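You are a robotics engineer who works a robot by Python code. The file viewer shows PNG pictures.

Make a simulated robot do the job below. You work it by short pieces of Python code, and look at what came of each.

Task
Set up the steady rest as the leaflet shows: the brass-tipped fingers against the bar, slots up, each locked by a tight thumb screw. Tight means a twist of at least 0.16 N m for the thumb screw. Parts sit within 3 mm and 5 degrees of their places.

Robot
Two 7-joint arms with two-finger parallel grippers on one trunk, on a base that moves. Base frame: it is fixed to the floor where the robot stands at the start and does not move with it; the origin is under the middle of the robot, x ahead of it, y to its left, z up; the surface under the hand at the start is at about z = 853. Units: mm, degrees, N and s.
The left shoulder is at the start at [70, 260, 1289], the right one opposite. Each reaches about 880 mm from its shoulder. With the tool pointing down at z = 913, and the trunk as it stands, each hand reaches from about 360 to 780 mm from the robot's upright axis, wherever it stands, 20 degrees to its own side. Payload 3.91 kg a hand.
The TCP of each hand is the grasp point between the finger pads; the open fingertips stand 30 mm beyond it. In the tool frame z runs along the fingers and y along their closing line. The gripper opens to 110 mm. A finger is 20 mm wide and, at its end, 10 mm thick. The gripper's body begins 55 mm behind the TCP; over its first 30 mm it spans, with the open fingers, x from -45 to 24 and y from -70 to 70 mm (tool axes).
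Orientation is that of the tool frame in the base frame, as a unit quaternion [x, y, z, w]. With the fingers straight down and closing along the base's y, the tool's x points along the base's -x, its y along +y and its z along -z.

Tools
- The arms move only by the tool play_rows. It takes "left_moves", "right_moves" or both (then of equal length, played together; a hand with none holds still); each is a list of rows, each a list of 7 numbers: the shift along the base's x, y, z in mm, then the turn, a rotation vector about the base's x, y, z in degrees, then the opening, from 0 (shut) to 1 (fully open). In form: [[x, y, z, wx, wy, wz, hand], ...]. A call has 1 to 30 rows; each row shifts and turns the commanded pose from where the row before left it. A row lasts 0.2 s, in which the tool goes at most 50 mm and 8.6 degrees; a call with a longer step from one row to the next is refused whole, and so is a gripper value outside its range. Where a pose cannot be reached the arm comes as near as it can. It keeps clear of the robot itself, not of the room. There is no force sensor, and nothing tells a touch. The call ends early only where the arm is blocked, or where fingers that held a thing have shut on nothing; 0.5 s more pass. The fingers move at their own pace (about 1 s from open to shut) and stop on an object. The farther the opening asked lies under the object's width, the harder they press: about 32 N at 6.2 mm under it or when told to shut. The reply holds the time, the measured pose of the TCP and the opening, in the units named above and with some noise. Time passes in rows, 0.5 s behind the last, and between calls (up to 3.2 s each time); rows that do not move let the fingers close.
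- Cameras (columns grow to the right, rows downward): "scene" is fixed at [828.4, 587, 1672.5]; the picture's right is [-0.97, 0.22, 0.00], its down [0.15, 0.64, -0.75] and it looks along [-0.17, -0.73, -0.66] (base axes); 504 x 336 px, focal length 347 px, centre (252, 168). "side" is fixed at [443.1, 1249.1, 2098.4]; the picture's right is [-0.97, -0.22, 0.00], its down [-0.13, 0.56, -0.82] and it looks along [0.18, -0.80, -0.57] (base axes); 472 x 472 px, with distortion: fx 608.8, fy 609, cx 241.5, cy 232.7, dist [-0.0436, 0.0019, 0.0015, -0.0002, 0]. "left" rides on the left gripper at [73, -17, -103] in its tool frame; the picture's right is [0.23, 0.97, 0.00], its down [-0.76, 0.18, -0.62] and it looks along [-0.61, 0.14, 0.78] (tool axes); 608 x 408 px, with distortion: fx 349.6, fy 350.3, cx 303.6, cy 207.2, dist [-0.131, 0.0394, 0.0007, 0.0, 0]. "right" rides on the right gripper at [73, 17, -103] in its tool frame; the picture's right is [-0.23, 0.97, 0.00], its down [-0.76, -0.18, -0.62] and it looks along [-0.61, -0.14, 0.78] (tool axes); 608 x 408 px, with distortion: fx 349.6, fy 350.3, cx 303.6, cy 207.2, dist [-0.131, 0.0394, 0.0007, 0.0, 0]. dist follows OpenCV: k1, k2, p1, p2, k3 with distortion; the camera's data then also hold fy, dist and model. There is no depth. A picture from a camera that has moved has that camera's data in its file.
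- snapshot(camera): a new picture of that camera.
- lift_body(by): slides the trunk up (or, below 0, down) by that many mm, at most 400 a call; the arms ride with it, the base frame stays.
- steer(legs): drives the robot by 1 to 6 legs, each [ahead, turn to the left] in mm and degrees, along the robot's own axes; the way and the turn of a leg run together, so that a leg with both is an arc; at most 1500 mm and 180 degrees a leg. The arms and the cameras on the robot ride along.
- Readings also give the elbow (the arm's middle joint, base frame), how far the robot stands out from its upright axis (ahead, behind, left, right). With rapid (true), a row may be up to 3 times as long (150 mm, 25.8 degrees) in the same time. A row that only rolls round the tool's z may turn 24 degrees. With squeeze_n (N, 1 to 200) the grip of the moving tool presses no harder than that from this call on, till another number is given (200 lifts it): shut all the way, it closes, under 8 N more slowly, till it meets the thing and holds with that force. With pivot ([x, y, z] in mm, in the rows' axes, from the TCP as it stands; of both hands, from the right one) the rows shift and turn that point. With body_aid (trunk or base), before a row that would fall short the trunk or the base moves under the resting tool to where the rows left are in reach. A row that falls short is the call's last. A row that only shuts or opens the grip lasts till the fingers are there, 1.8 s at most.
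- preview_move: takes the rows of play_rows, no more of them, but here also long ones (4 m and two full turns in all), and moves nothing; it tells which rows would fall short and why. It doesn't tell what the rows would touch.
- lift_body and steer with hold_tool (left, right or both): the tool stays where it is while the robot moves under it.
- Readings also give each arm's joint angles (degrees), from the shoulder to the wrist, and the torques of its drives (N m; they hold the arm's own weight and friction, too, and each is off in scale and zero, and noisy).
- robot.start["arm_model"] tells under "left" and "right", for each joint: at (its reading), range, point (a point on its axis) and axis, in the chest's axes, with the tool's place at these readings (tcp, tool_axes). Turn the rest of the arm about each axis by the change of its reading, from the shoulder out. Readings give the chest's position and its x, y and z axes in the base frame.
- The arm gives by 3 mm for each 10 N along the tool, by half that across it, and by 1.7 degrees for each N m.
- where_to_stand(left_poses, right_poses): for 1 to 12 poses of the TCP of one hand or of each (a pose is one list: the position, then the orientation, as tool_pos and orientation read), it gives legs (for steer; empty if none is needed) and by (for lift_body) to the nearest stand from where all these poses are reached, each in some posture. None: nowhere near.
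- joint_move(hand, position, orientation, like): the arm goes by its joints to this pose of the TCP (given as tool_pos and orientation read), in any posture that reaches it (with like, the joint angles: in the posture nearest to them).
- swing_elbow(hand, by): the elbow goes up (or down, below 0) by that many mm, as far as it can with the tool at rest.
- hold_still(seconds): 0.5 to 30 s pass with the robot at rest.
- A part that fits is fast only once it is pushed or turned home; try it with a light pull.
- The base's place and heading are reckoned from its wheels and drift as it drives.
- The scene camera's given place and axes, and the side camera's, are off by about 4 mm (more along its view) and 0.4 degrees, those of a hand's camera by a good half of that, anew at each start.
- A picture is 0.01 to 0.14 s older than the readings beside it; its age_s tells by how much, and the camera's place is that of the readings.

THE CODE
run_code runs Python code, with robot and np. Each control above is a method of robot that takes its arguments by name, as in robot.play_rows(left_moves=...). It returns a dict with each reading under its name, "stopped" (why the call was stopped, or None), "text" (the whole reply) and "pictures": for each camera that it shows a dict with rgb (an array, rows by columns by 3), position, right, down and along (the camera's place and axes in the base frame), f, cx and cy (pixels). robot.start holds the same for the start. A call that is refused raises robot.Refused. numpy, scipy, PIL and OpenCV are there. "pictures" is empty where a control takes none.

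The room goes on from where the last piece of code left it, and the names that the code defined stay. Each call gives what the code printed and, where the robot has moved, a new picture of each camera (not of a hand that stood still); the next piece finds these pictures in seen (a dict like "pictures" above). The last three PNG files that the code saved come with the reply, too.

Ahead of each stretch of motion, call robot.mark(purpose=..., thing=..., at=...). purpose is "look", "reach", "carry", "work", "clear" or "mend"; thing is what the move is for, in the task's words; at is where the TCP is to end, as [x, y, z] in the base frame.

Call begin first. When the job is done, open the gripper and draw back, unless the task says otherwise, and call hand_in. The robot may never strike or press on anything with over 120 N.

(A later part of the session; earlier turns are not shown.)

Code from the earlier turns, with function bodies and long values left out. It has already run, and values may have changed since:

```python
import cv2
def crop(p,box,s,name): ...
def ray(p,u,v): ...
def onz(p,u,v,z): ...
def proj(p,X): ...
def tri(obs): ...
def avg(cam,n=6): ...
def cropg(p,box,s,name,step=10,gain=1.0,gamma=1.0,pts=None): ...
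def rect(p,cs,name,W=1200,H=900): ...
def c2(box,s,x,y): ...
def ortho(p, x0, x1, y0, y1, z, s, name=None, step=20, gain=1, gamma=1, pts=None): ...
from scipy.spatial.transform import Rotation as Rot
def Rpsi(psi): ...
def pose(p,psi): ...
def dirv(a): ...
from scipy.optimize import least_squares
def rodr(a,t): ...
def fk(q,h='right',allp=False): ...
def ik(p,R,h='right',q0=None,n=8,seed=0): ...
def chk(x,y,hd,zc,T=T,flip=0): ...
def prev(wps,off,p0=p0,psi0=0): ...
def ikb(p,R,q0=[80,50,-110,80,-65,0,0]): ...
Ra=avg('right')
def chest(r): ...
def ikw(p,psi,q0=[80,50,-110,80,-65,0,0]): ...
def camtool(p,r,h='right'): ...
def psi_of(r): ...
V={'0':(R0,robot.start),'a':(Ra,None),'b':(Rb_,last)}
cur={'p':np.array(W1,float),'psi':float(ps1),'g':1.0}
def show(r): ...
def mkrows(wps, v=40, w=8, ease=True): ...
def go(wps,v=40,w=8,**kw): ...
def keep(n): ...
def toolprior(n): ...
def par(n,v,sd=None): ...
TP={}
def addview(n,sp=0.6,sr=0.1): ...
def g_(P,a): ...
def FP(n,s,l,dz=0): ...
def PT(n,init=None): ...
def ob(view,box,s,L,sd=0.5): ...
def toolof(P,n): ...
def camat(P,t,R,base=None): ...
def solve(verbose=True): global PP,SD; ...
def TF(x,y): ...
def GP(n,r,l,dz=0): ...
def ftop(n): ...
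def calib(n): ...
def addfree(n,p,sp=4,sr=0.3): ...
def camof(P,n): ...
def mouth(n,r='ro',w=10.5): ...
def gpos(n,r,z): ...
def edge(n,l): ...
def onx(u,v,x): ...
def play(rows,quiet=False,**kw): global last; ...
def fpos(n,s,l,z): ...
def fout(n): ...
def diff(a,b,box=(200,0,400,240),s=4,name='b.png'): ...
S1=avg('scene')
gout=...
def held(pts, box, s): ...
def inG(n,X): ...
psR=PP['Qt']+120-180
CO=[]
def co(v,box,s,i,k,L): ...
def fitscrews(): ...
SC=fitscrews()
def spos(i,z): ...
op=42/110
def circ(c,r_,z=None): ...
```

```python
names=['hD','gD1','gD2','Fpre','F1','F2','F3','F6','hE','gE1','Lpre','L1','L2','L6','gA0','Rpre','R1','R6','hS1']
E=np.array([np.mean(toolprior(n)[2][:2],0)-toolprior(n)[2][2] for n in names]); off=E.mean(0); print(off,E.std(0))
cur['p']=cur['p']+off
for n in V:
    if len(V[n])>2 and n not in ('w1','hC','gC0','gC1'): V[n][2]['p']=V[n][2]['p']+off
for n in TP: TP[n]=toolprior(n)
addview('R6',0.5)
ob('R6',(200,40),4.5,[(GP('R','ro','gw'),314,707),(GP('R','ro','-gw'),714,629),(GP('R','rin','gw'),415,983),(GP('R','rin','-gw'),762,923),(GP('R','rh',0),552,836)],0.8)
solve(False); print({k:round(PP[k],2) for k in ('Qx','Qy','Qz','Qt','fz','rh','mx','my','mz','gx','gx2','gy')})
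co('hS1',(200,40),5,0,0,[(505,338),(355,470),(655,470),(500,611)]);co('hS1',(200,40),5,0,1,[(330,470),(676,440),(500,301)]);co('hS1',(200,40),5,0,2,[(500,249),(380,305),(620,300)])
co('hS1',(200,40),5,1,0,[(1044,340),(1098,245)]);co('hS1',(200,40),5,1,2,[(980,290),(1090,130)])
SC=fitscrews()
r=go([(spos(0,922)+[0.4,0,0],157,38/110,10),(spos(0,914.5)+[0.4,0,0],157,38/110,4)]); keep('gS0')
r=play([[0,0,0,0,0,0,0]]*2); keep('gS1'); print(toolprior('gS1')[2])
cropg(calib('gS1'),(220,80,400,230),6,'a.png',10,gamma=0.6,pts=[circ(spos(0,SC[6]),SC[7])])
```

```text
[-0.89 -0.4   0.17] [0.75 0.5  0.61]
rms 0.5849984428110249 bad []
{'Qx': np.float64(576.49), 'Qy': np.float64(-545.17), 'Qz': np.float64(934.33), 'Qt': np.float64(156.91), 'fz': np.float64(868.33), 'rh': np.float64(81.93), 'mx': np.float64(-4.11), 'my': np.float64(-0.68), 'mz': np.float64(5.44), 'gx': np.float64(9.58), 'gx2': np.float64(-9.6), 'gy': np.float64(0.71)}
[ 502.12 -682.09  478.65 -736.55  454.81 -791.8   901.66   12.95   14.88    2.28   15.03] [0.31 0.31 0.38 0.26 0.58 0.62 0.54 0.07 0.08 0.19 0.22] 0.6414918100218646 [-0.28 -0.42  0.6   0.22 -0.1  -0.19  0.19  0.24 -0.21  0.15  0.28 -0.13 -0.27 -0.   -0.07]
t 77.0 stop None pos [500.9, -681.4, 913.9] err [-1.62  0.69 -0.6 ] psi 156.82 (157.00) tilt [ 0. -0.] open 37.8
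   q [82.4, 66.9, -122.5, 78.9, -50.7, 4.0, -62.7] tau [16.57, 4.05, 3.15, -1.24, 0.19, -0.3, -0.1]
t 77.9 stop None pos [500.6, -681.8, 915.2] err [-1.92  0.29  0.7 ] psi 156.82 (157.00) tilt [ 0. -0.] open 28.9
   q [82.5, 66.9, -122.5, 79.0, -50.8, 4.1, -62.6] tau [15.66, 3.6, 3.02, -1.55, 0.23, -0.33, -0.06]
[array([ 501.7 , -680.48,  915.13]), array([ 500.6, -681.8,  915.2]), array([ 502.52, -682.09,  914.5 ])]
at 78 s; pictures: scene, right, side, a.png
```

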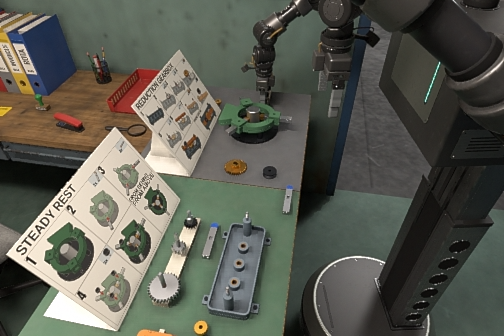

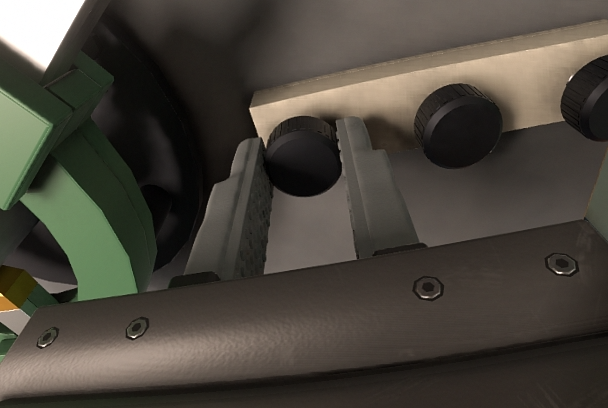

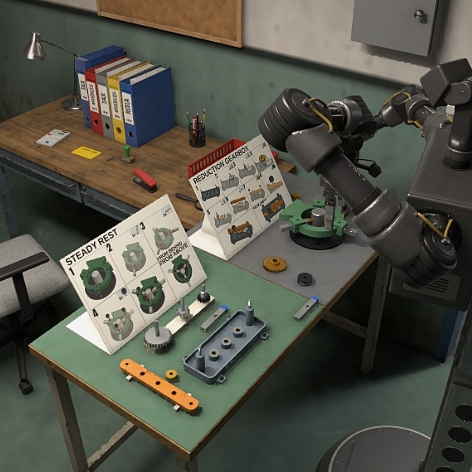

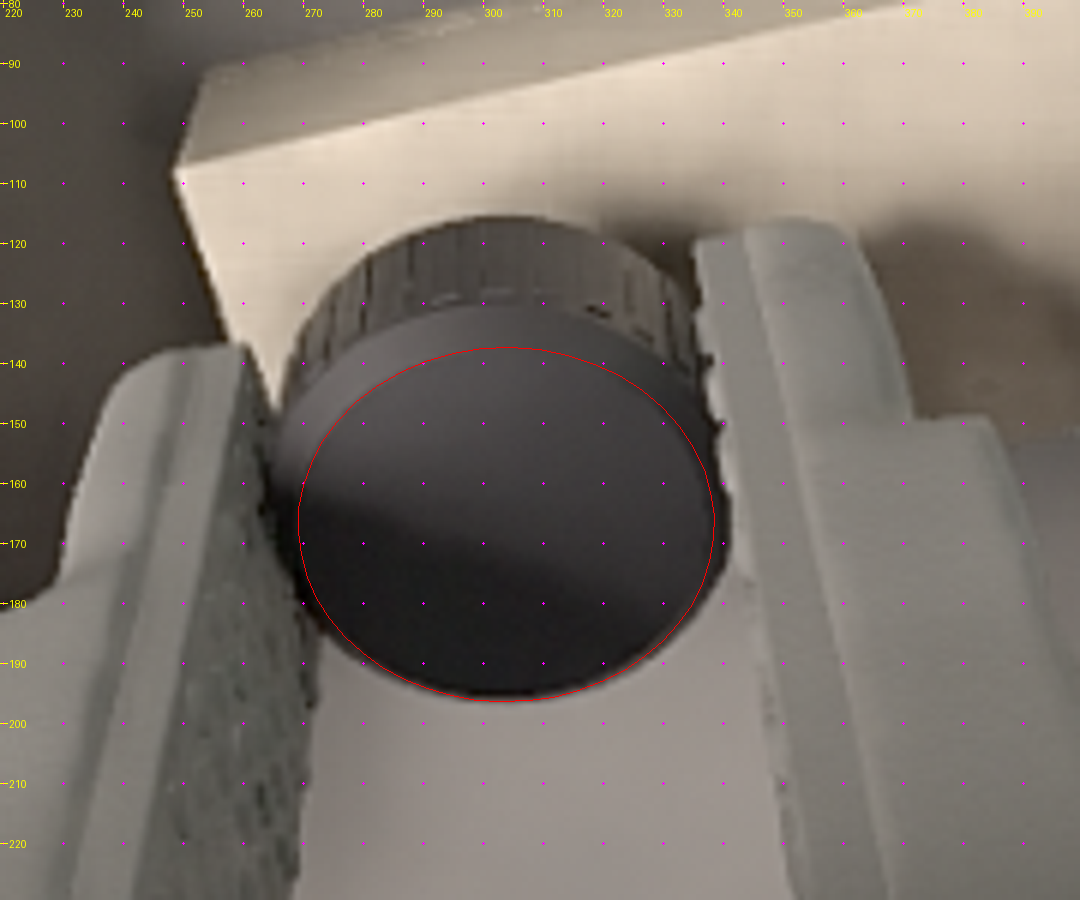

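```python
def hpos(n,z): return gpos(n,PP['rh'],z)
robot.mark(purpose='carry',thing='first thumb screw',at=list(map(float,hpos('L',985))))
s=cur['p'].copy()
wps=[(s+[0,0,5],157,0,5),(s+[0,0,28],157,0,12),(s+[0,0,70],173,0,22),(s+[12,18,100],189,0,20),(hpos('L',1016)+[-8,-10,0],264,0,30),(hpos('L',1006),272,0,9)]
rows=mkrows(wps,w=8.4); pv=robot.preview_move(right_moves=rows+[[0,0,-22,0,0,0,0],[0,0,0,0,0,-160,0],[0,0,0,0,0,-155,0]])['text']; print(len(rows),pv)
if 'every row' in pv:
    r=play(rows); print([l for l in r['text'].split('\n') if 'allow' in l]); keep('sL0'); print(toolprior('sL0')[2]); diff('gS1','sL0',(220,80,400,230),6)
    cropg(calib('sL0'),(220,60,400,230),6,'a.png',10,gamma=0.6,pts=[gout('L'),circ(hpos('L',PP['Qz']),4.5)])
    cropg(avg('scene'),(215,80,275,140),16,'c.png',10,gamma=0.7)
```

```text
18 every row is in reach
t 82.0 stop None pos [642.6, -495.8, 1004.8] err [ 0.6   0.17 -1.2 ] psi -87.73 (272.00) tilt [-0.    0.16] open 28.9
   q [97.8, 44.1, -126.0, 91.7, -59.2, 4.8, -145.2] tau [22.91, 0.54, 3.8, -1.34, 0.21, -0.27, -0.11]
["right joints allow a turn about the tool's z of: [320.0, -30.0]"]
[array([ 643.4 , -495.5 , 1005.77]), array([ 642.6, -495.8, 1004.8]), array([ 642.  , -495.97, 1006.  ])]
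at 82 s; pictures: scene, right, side, b.png, a.png, c.png
```

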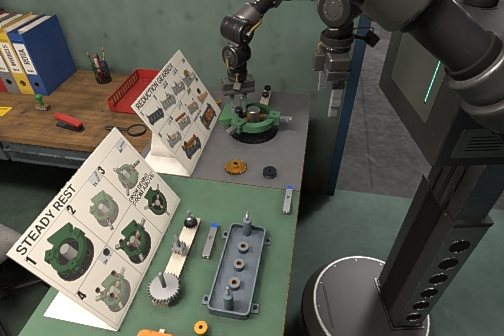

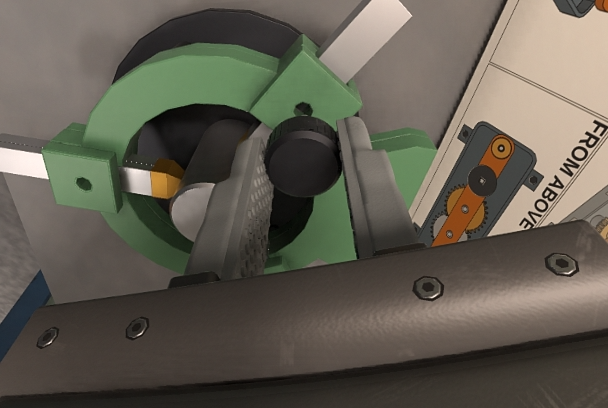

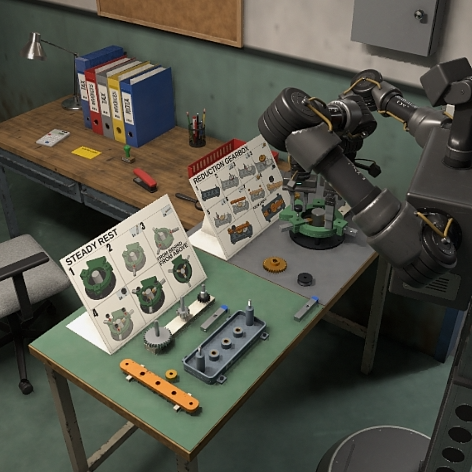

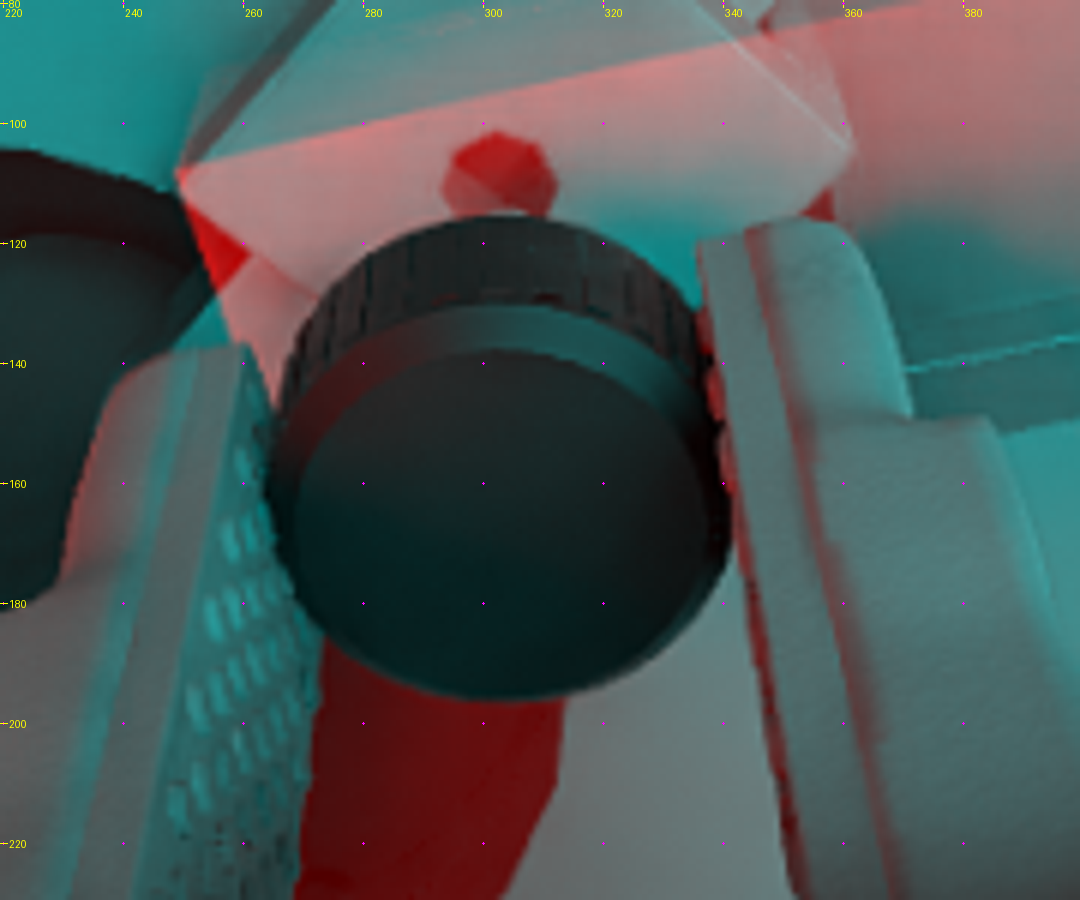

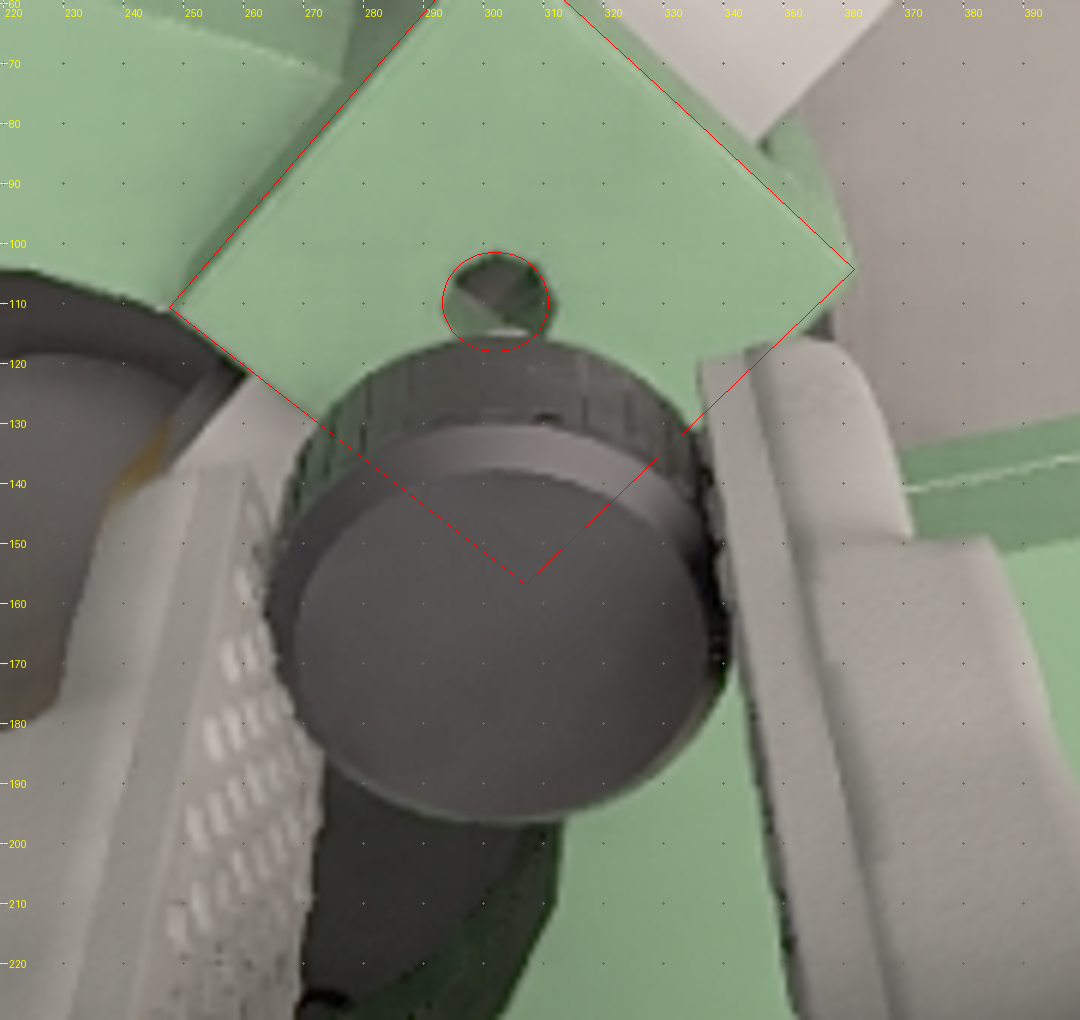

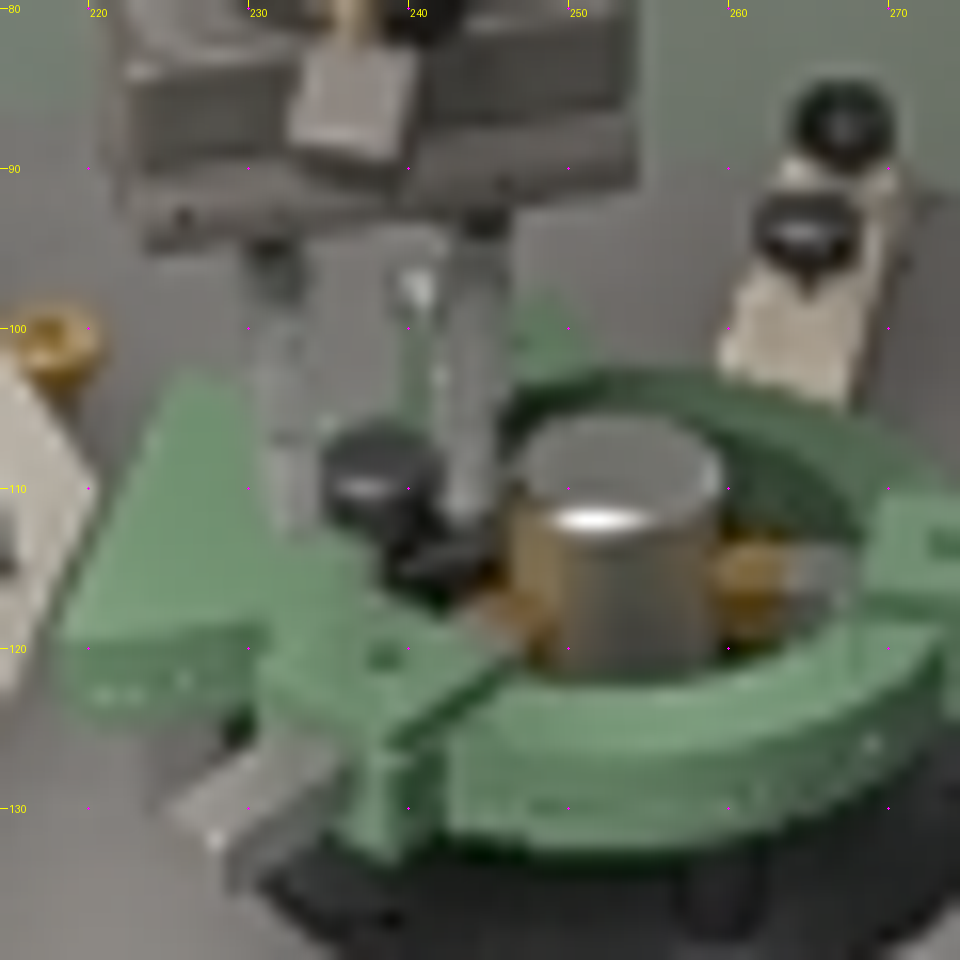

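```python
addview('sL0',0.6)
ob('sL0',(220,60),6,[(GP('L','rh',0),500,301),(GP('L','rin','gw'),171,308),(GP('L','ro','-gw'),857,268)],0.6)
solve(False); print({k:round(PP[k],2) for k in ('Qx','Qy','Qz','Qt','fz','rh','mx','my','mz','gx','gx2','gy')})
cT=camof(PP,'T')
def headfit(L,box,s,z0=13,sz=0.6):
    R_=[(k,ray(cT,*c2(box,s,u,v))) for k,u,v in L]
    def f(x):
        out=[]
        for k,(o,d) in R_:
            z=x[2]+[0,SC[9],SC[10]][k]; q=o+d*(z-o[2])/d[2]; out.append((np.linalg.norm(q[:2]-x[:2])-[SC[7],SC[8],SC[8]][k])/0.15)
        return np.r_[out,(x[2]-z0)/sz]
    r=least_squares(f,[0,0,z0]); return r.x,r.fun
hd,e=headfit([(0,500,469),(0,293,640),(0,709,640),(0,500,824),(1,500,424),(1,731,640),(2,500,334),(2,330,410),(2,660,393)],(220,60),6); print(hd,e)
t,R=toolof(PP,'sL0'); print('tool',t,'cmd',cur['p'],'screw axis',t+R@(hd+[0,0,20]),'hole',hpos('L',PP['Qz']))
S2=avg('scene',16);D2=avg('side',16);L2=avg('left',8)
cropg(D2,(280,190,320,230),20,'a.png',5,gamma=0.7)
cropg({'rgb':128+2*(S2['rgb']-S1['rgb'])},(222,98,256,128),24,'b.png',5)
cropg(L2,(0,80,100,180),8,'c.png',10,gamma=0.7)
```

```text
rms 0.582066918277799 bad []
{'Qx': np.float64(576.52), 'Qy': np.float64(-545.17), 'Qz': np.float64(934.25), 'Qt': np.float64(156.91), 'fz': np.float64(868.31), 'rh': np.float64(81.96), 'mx': np.float64(-4.1), 'my': np.float64(-0.7), 'mz': np.float64(5.49), 'gx': np.float64(9.61), 'gx2': np.float64(-9.57), 'gy': np.float64(0.69)}
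[ 0.59 -0.04 13.44] [ 0.49 -0.12  0.37  0.18 -0.48 -1.82  0.2  -1.01  0.81  0.73]
tool [ 642.5  -495.78 1005.52] cmd [ 642.   -495.97 1006.  ] screw axis [ 642.45 -495.15  972.08] hole [ 642.05 -495.95  934.25]
at 82 s; pictures: a.png, b.png, c.png
```

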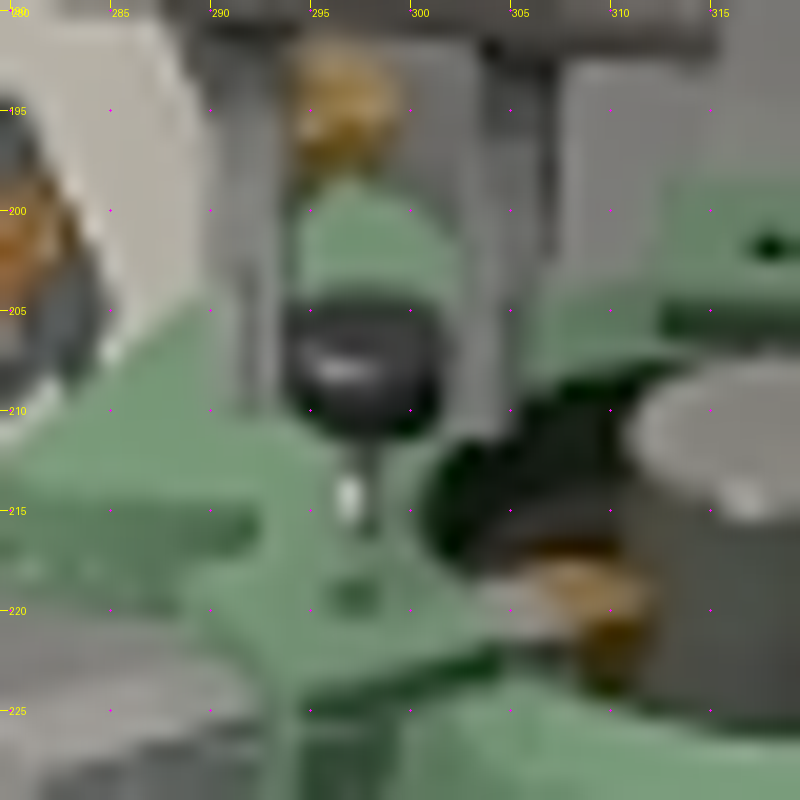

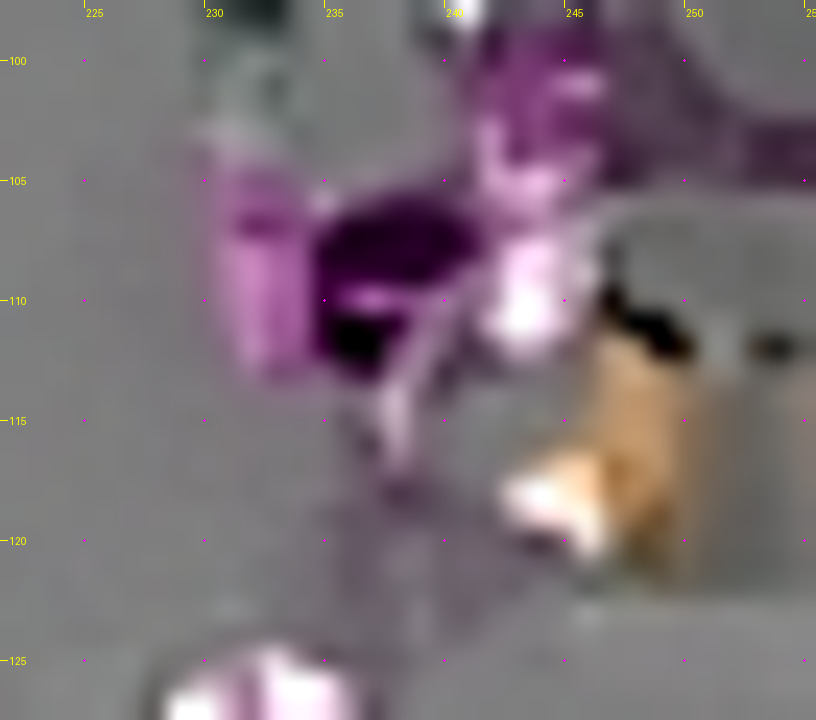

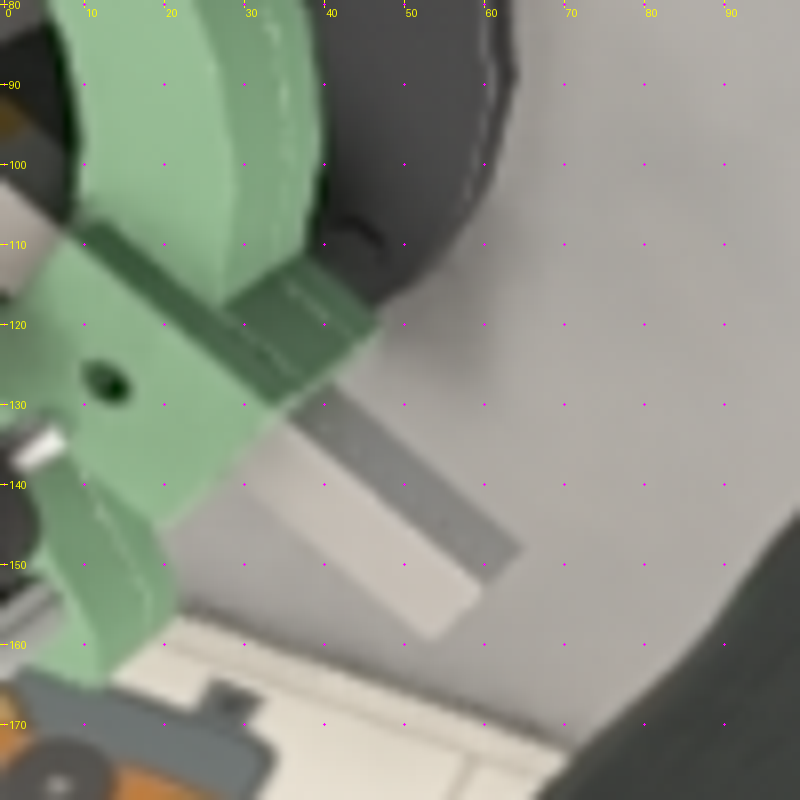

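```python
def zerr(n): return np.mean(toolprior(n)[2][:2],0)-cur['p']
hL=hpos('L',0)+[-0.3,-0.75,0]
def at(h,z): return np.array([h[0],h[1],z])
r=go([(at(hL,996),288,0,5),(at(hL,989),288,0,2.4)]); keep('sL1'); print(zerr('sL1'))
for k,z in enumerate((986,983,980.5,978)):
    if zerr('sL%d'%(k+1))[2]>1.0 or r['stopped']: break
    r=go([(at(hL,z),288,0,1.5)]); keep('sL%d'%(k+2)); print(z,zerr('sL%d'%(k+2)))
keep('sLx')
diff('sL0','sLx',(220,80,400,230),6)
cropg(avg('left',8),(0,90,60,160),12,'c.png',10,gamma=0.7)
```

```text
t 83.6 stop None pos [641.6, -495.9, 988.0] err [-0.15  0.8  -1.  ] psi -72.02 (288.00) tilt [0.07 0.09] open 28.9
   q [96.6, 43.2, -128.3, 90.5, -56.1, 4.7, -161.1] tau [23.09, -0.24, 4.08, -1.88, 0.19, -0.28, -0.05]
[-0.77  0.19 -0.84]
t 84.1 stop None pos [640.7, -495.8, 986.5] err [-1.05  0.9   0.5 ] psi -72.02 (288.00) tilt [0.13 0.19] open 28.9
   q [96.4, 43.3, -128.3, 90.6, -55.9, 4.4, -161.0] tau [22.13, 0.31, 3.31, -1.59, 0.24, -0.15, -0.1]
986 [-0.36  0.82  0.78]
t 84.7 stop None pos [640.8, -495.8, 986.5] err [-0.95  0.9   3.5 ] psi -72.02 (288.00) tilt [0.23 0.12] open 28.9
   q [96.3, 43.2, -128.3, 90.3, -55.9, 4.6, -161.2] tau [18.65, -0.62, 2.51, -1.5, 0.39, -0.21, -0.08]
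983 [-0.32  0.82  3.76]
at 85 s; pictures: scene, right, side, b.png, c.png
```

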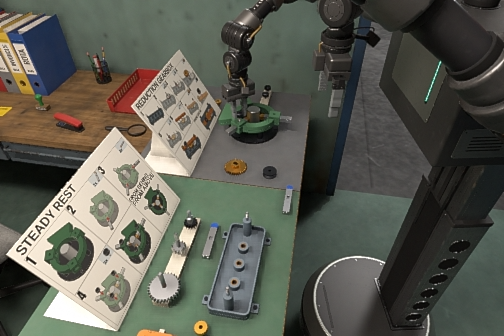

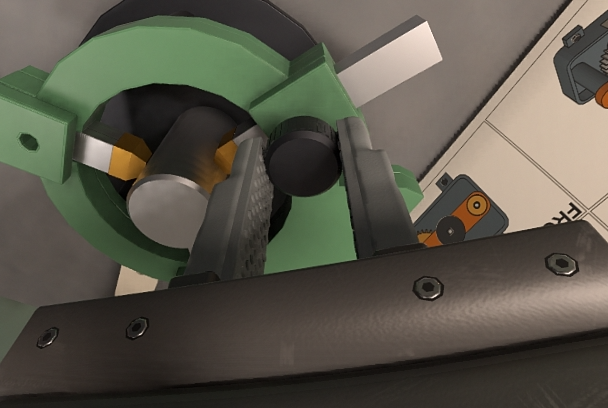

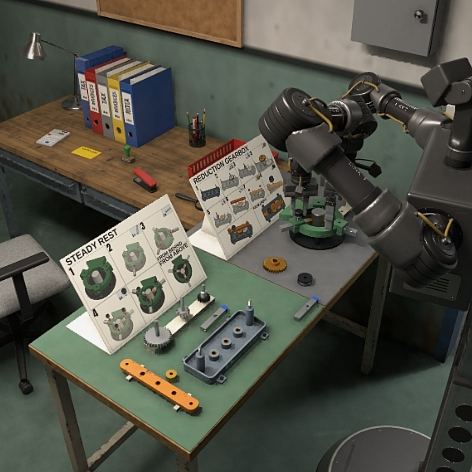

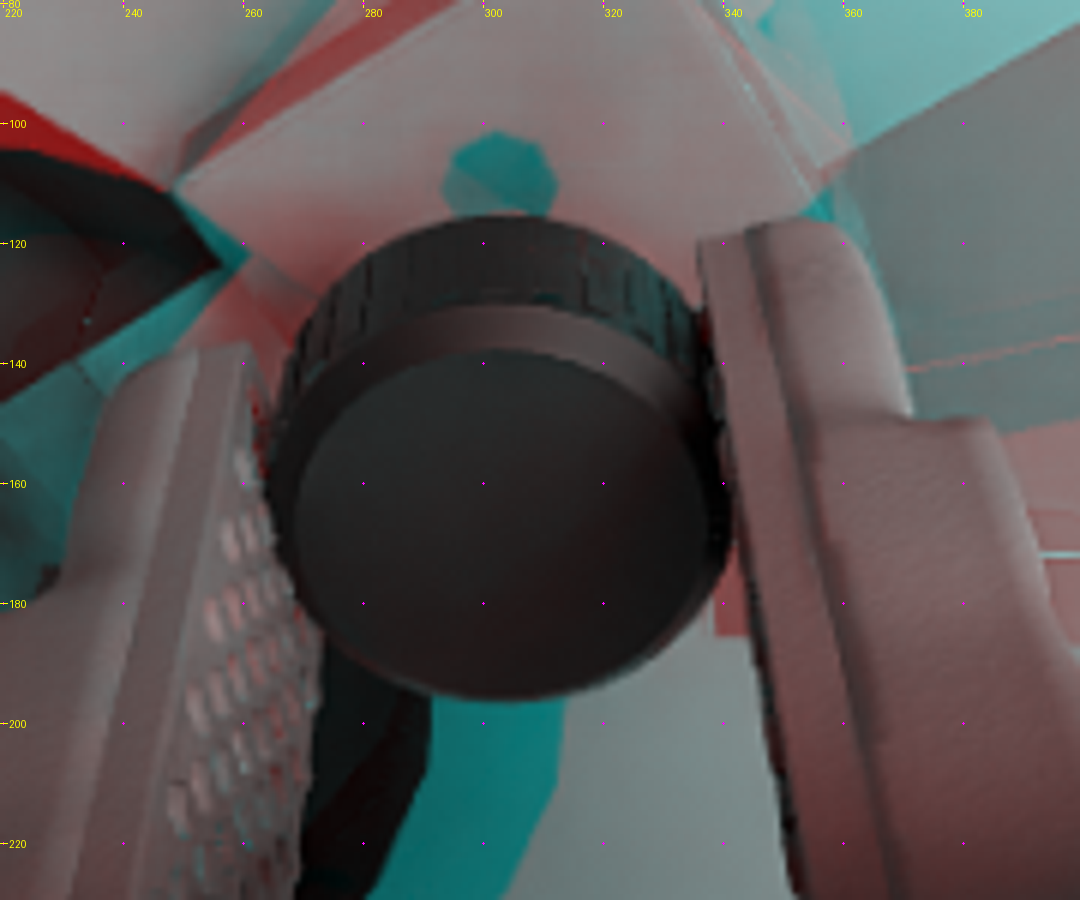

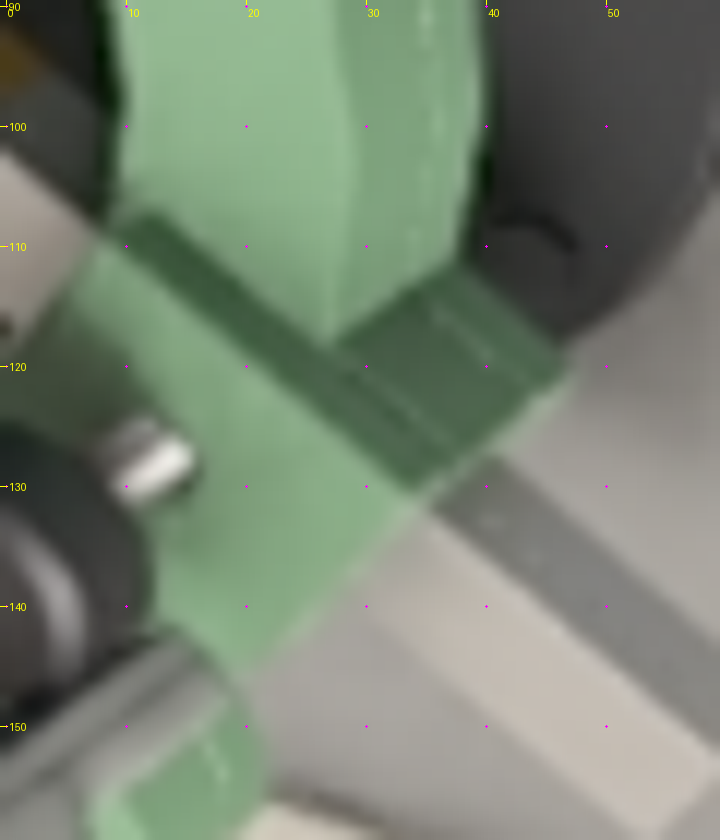

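```python
robot.mark(purpose='work',thing='first thumb screw, turned tight',at=list(map(float,at(hL,976))))
def roll(a,g,step=23.5):
    n=int(np.ceil(abs(a)/step)); return [[0,0,0,0,0,float(a/n),float(g)]]*n
def act(n): return np.mean(toolprior(n)[2][:2],0)
r=play(roll(-162,0)); keep('t1'); print(act('t1'))
diff('sL0','t1',(220,80,400,230),6)
```

```text
t 86.7 stop None pos [640.4, -495.9, 983.8] err [-1.35  0.8   0.8 ] psi 126.10 (126.00) tilt [ 0. -0.] open 28.9
   q [83.7, 47.1, -104.7, 87.3, -70.5, -3.5, -6.0] tau [21.79, 3.26, 4.29, 0.02, -0.35, -0.07, -0.06]
[ 640.96 -495.68  982.94]
at 87 s; pictures: scene, right, side, b.png
```

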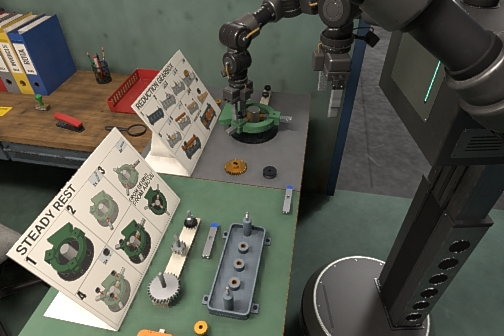

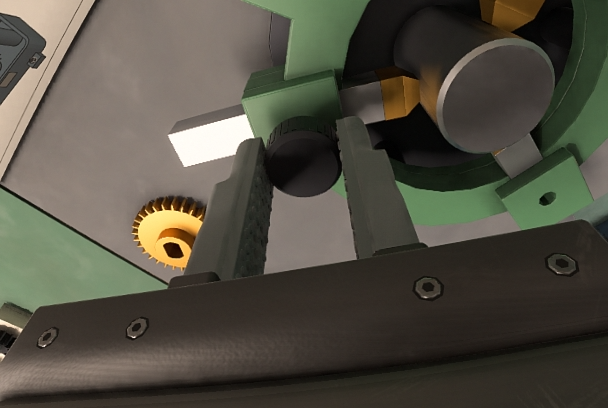

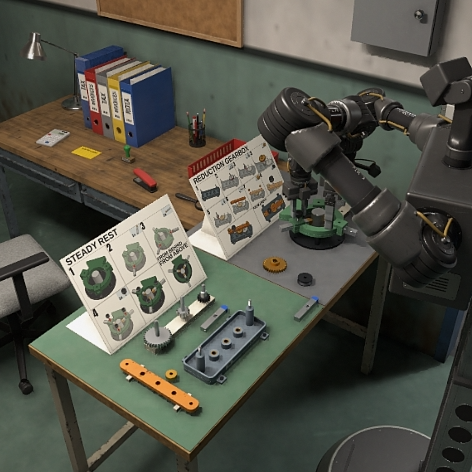

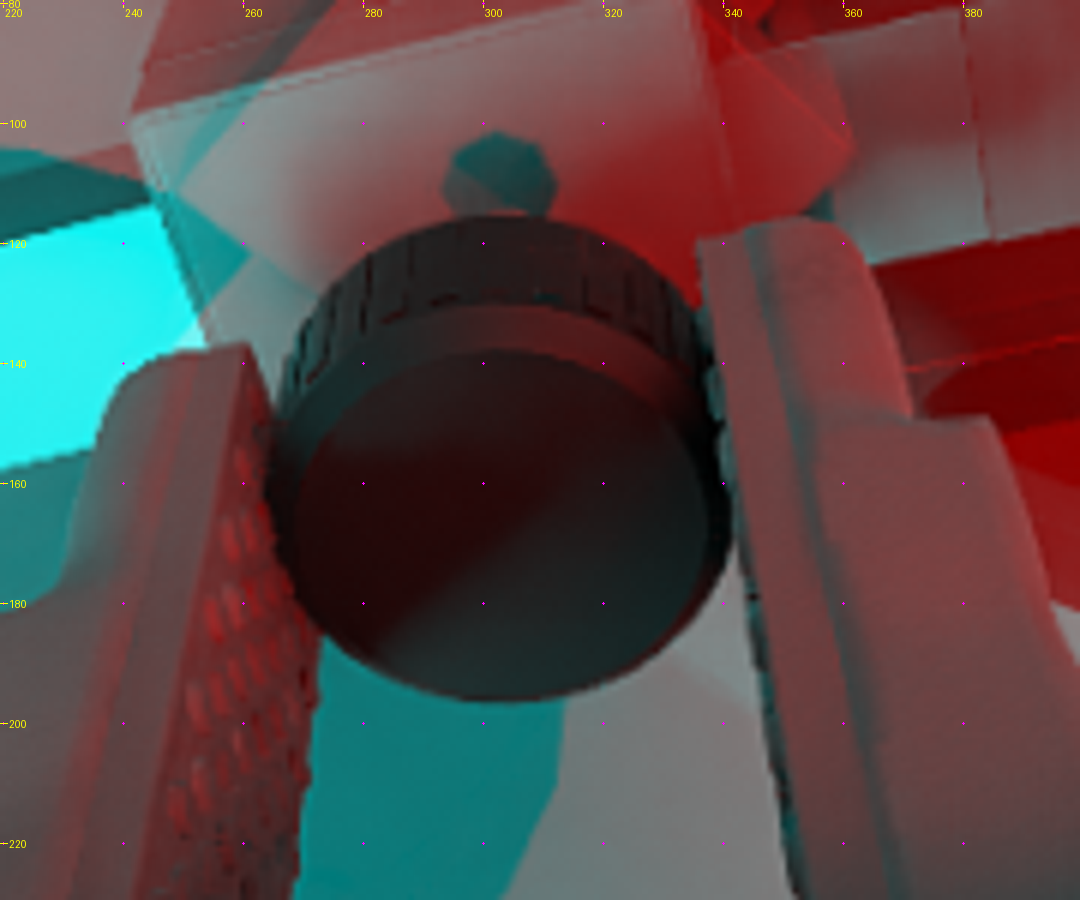

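```python
r=go([(at(hL,980.5),cur['psi'],0,1.3)]); keep('t2'); print(act('t2'))
diff('t1','t2',(150,0,608,240),3)
```

```text
t 87.3 stop None pos [642.9, -495.4, 979.8] err [ 1.15  1.3  -0.7 ] psi 126.25 (126.00) tilt [0.21 0.15] open 29.1
   q [83.4, 47.0, -104.7, 87.2, -70.1, -3.6, -6.2] tau [21.88, 3.25, 3.52, -0.22, -0.73, -0.24, -0.07]
[ 643.08 -495.91  980.89]
at 87 s; pictures: scene, side, b.png
```

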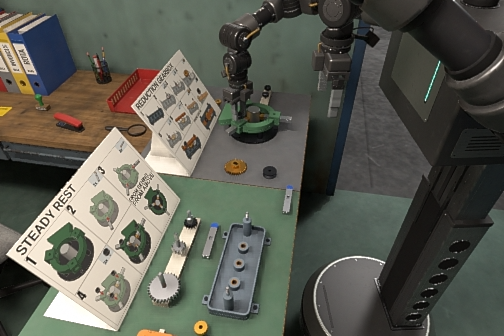

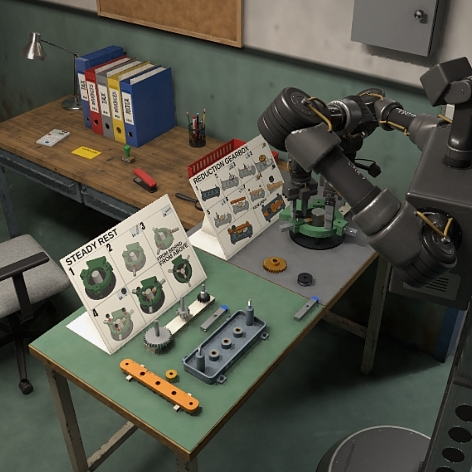

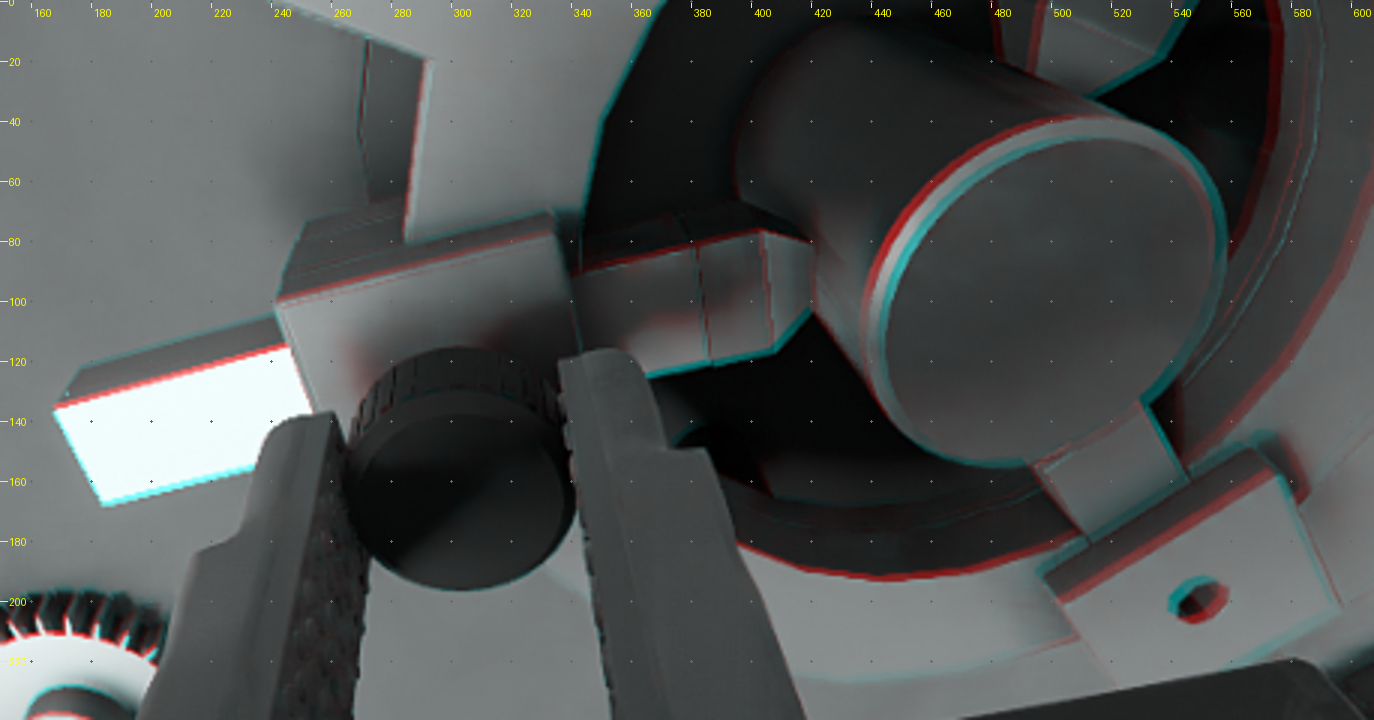

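```python
from scipy.ndimage import map_coordinates, gaussian_filter
def grip_mask(p):
    # True where the scene is seen (rough polygons for body, jaws and the held head)
    m=np.ones((408,608),np.uint8)
    cv2.fillPoly(m,[np.array([[0,300],[300,262],[608,210],[608,408],[0,408]]),np.array([[150,290],[195,180],[215,135],[262,128],[275,112],[335,108],[385,108],[412,145],[460,245]])],0)
    return m
def edgepose(n,guides='FLR',show=None,t0=None,extra=None):
    # tool pose from the guides' top edges (subpixel edge search)
    p=V[n][0]; rgb=np.sqrt(np.asarray(p['rgb'],float)); m=grip_mask(p)
    t,R,_=toolprior(n); t=act(n) if t0 is None else t0
    segs=[]
    for gn in guides:
        cs=[GP(gn,a,b)(PP) for a,b in (('rin','gw'),('ro','gw'),('ro','-gw'),('rin','-gw'))]
        for i in range(4):
            for s in np.linspace(.12,.88,9): segs.append((cs[i]+(cs[(i+1)%4]-cs[i])*s,(cs[(i+1)%4]-cs[i])/41))
    X=np.array([s[0] for s in segs]);Dv=np.array([s[1] for s in segs]); x=np.zeros(6)
    def cam(x): return camat(PP,t+x[:3],Rot.from_rotvec(np.radians(x[3:])).as_matrix()@R,p)
    for it,w in enumerate((3.5,2.5,2)):
        c=cam(x);uv=proj(c,X);tg=proj(c,X+Dv)-uv;tg/=np.linalg.norm(tg,axis=1)[:,None];nr=tg[:,::-1]*[1,-1]
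        ok=[];tar=[]
        for i in range(len(X)):
            u,v=uv[i]
            if not(5<u<602 and 5<v<400) or (X[i]-c['position'])@c['along']<40 or not m[int(v),int(u)]: continue
            ss=np.arange(-w-.5,w+.51,.1); prof=np.mean([[map_coordinates(rgb[...,ch],[v+ss*nr[i,1]+a*tg[i,1],u+ss*nr[i,0]+a*tg[i,0]],order=1) for ch in range(3)] for a in (-1.5,-.5,.5,1.5)],0)
            gr=np.linalg.norm(prof[:,10:]-prof[:,:-10],axis=0); j=gr.argmax()
            if gr[j]>0.8 and 0<j<len(gr)-1: ok.append(i);tar.append(uv[i]+ss[j+5]*nr[i])
        tar=np.array(tar)
        f=lambda x: np.r_[((proj(cam(x),X[ok])-tar)*nr[ok]).sum(1)/0.6,x[:3]/2,x[3:]/0.1]
        r=least_squares(f,x,loss='cauchy');x=r.x
    if show: cropg(cam(x),(0,0,608,280),2.4,show,20,gamma=0.7,pts=[gout(g) for g in guides])
    return t+x[:3],len(ok),round(float(np.median(np.abs(r.fun[:-6]))*.6),2),cam(x)
for n in ('sL0','sL1','sL2','sL3','t1','t2'): print(n,act(n),edgepose(n)[:3])
zp=edgepose('t2')[0][2]
for k,z in enumerate((978,975.5,973)):
    r=go([(at(hL,z),cur['psi'],0,1.3)]); n='t%d'%(k+3); keep(n); e=edgepose(n); print(z,act(n),e[:3])
    if zp-e[0][2]<1.5 or r['stopped']: break
    zp=e[0][2]
diff('t2',n,(150,0,608,240),3)
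```

```text
sL0 [ 643.   -495.65 1005.29] (array([ 642.67, -495.28, 1005.64]), 54, 0.12)
sL1 [ 640.98 -496.51  988.16] (array([ 640.3 , -496.65,  987.24]), 39, 0.11)
sL2 [ 641.39 -495.88  986.78] (array([ 641.24, -495.95,  987.01]), 35, 0.15)
sL3 [ 641.43 -495.87  986.76] (array([ 640.97, -495.89,  986.96]), 34, 0.18)
t1 [ 640.96 -495.68  982.94] (array([ 641.49, -496.06,  982.51]), 38, 0.1)
t2 [ 643.08 -495.91  980.89] (array([ 641.73, -495.95,  980.27]), 38, 0.18)
t 87.9 stop None pos [642.9, -495.4, 979.8] err [1.15 1.3  1.8 ] psi 126.25 (126.00) tilt [ 0.1  -0.05] open 28.9
   q [83.3, 46.9, -104.7, 86.9, -70.1, -3.6, -6.4] tau [18.38, 2.65, 2.62, -0.46, -0.32, -0.09, -0.08]
978 [ 643.04 -495.9   980.86] (array([ 641.75, -495.82,  980.09]), 38, 0.16)
at 88 s; pictures: scene, side, b.png
```

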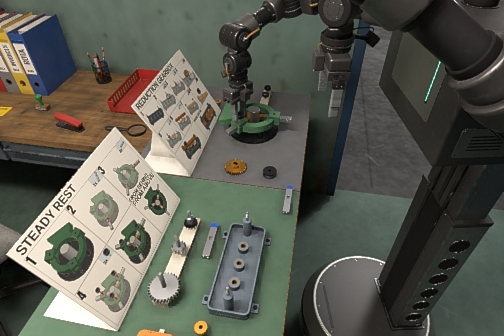

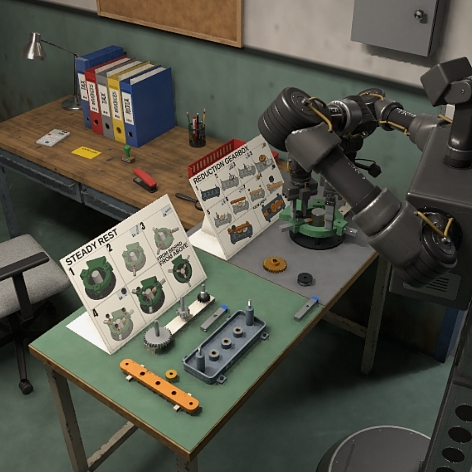

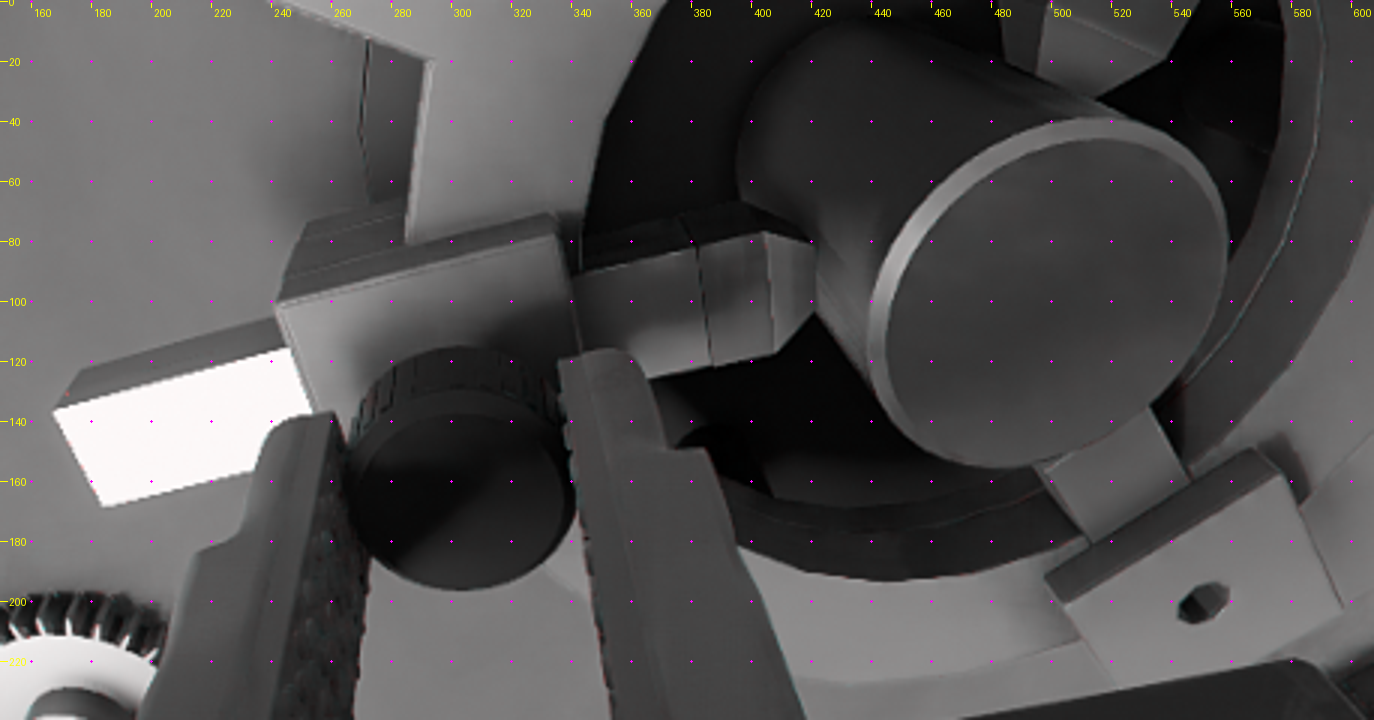

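```python
r=play(roll(-164,0)); keep('t4'); print(act('t4'),edgepose('t4',show='a.png')[:3]); print([l for l in r['text'].split('\n') if 'allow' in l])
diff('t3','t4',(220,80,400,230),6)
```

```text
t 89.9 stop None pos [643.1, -495.5, 979.3] err [1.35 1.2  1.3 ] psi -37.81 (-38.00) tilt [ 0.18 -0.18] open 28.9
   q [78.2, 47.3, -95.3, 85.6, -75.5, -7.0, 155.5] tau [16.86, 3.78, 2.4, 0.92, -0.63, 0.58, -0.01]
[ 642.62 -495.68  980.57] (array([ 642.07, -496.17,  979.86]), 33, 0.19)
["right joints allow a turn about the tool's z of: [20.0, -340.0]"]
at 90 s; pictures: scene, right, side, a.png, b.png
```

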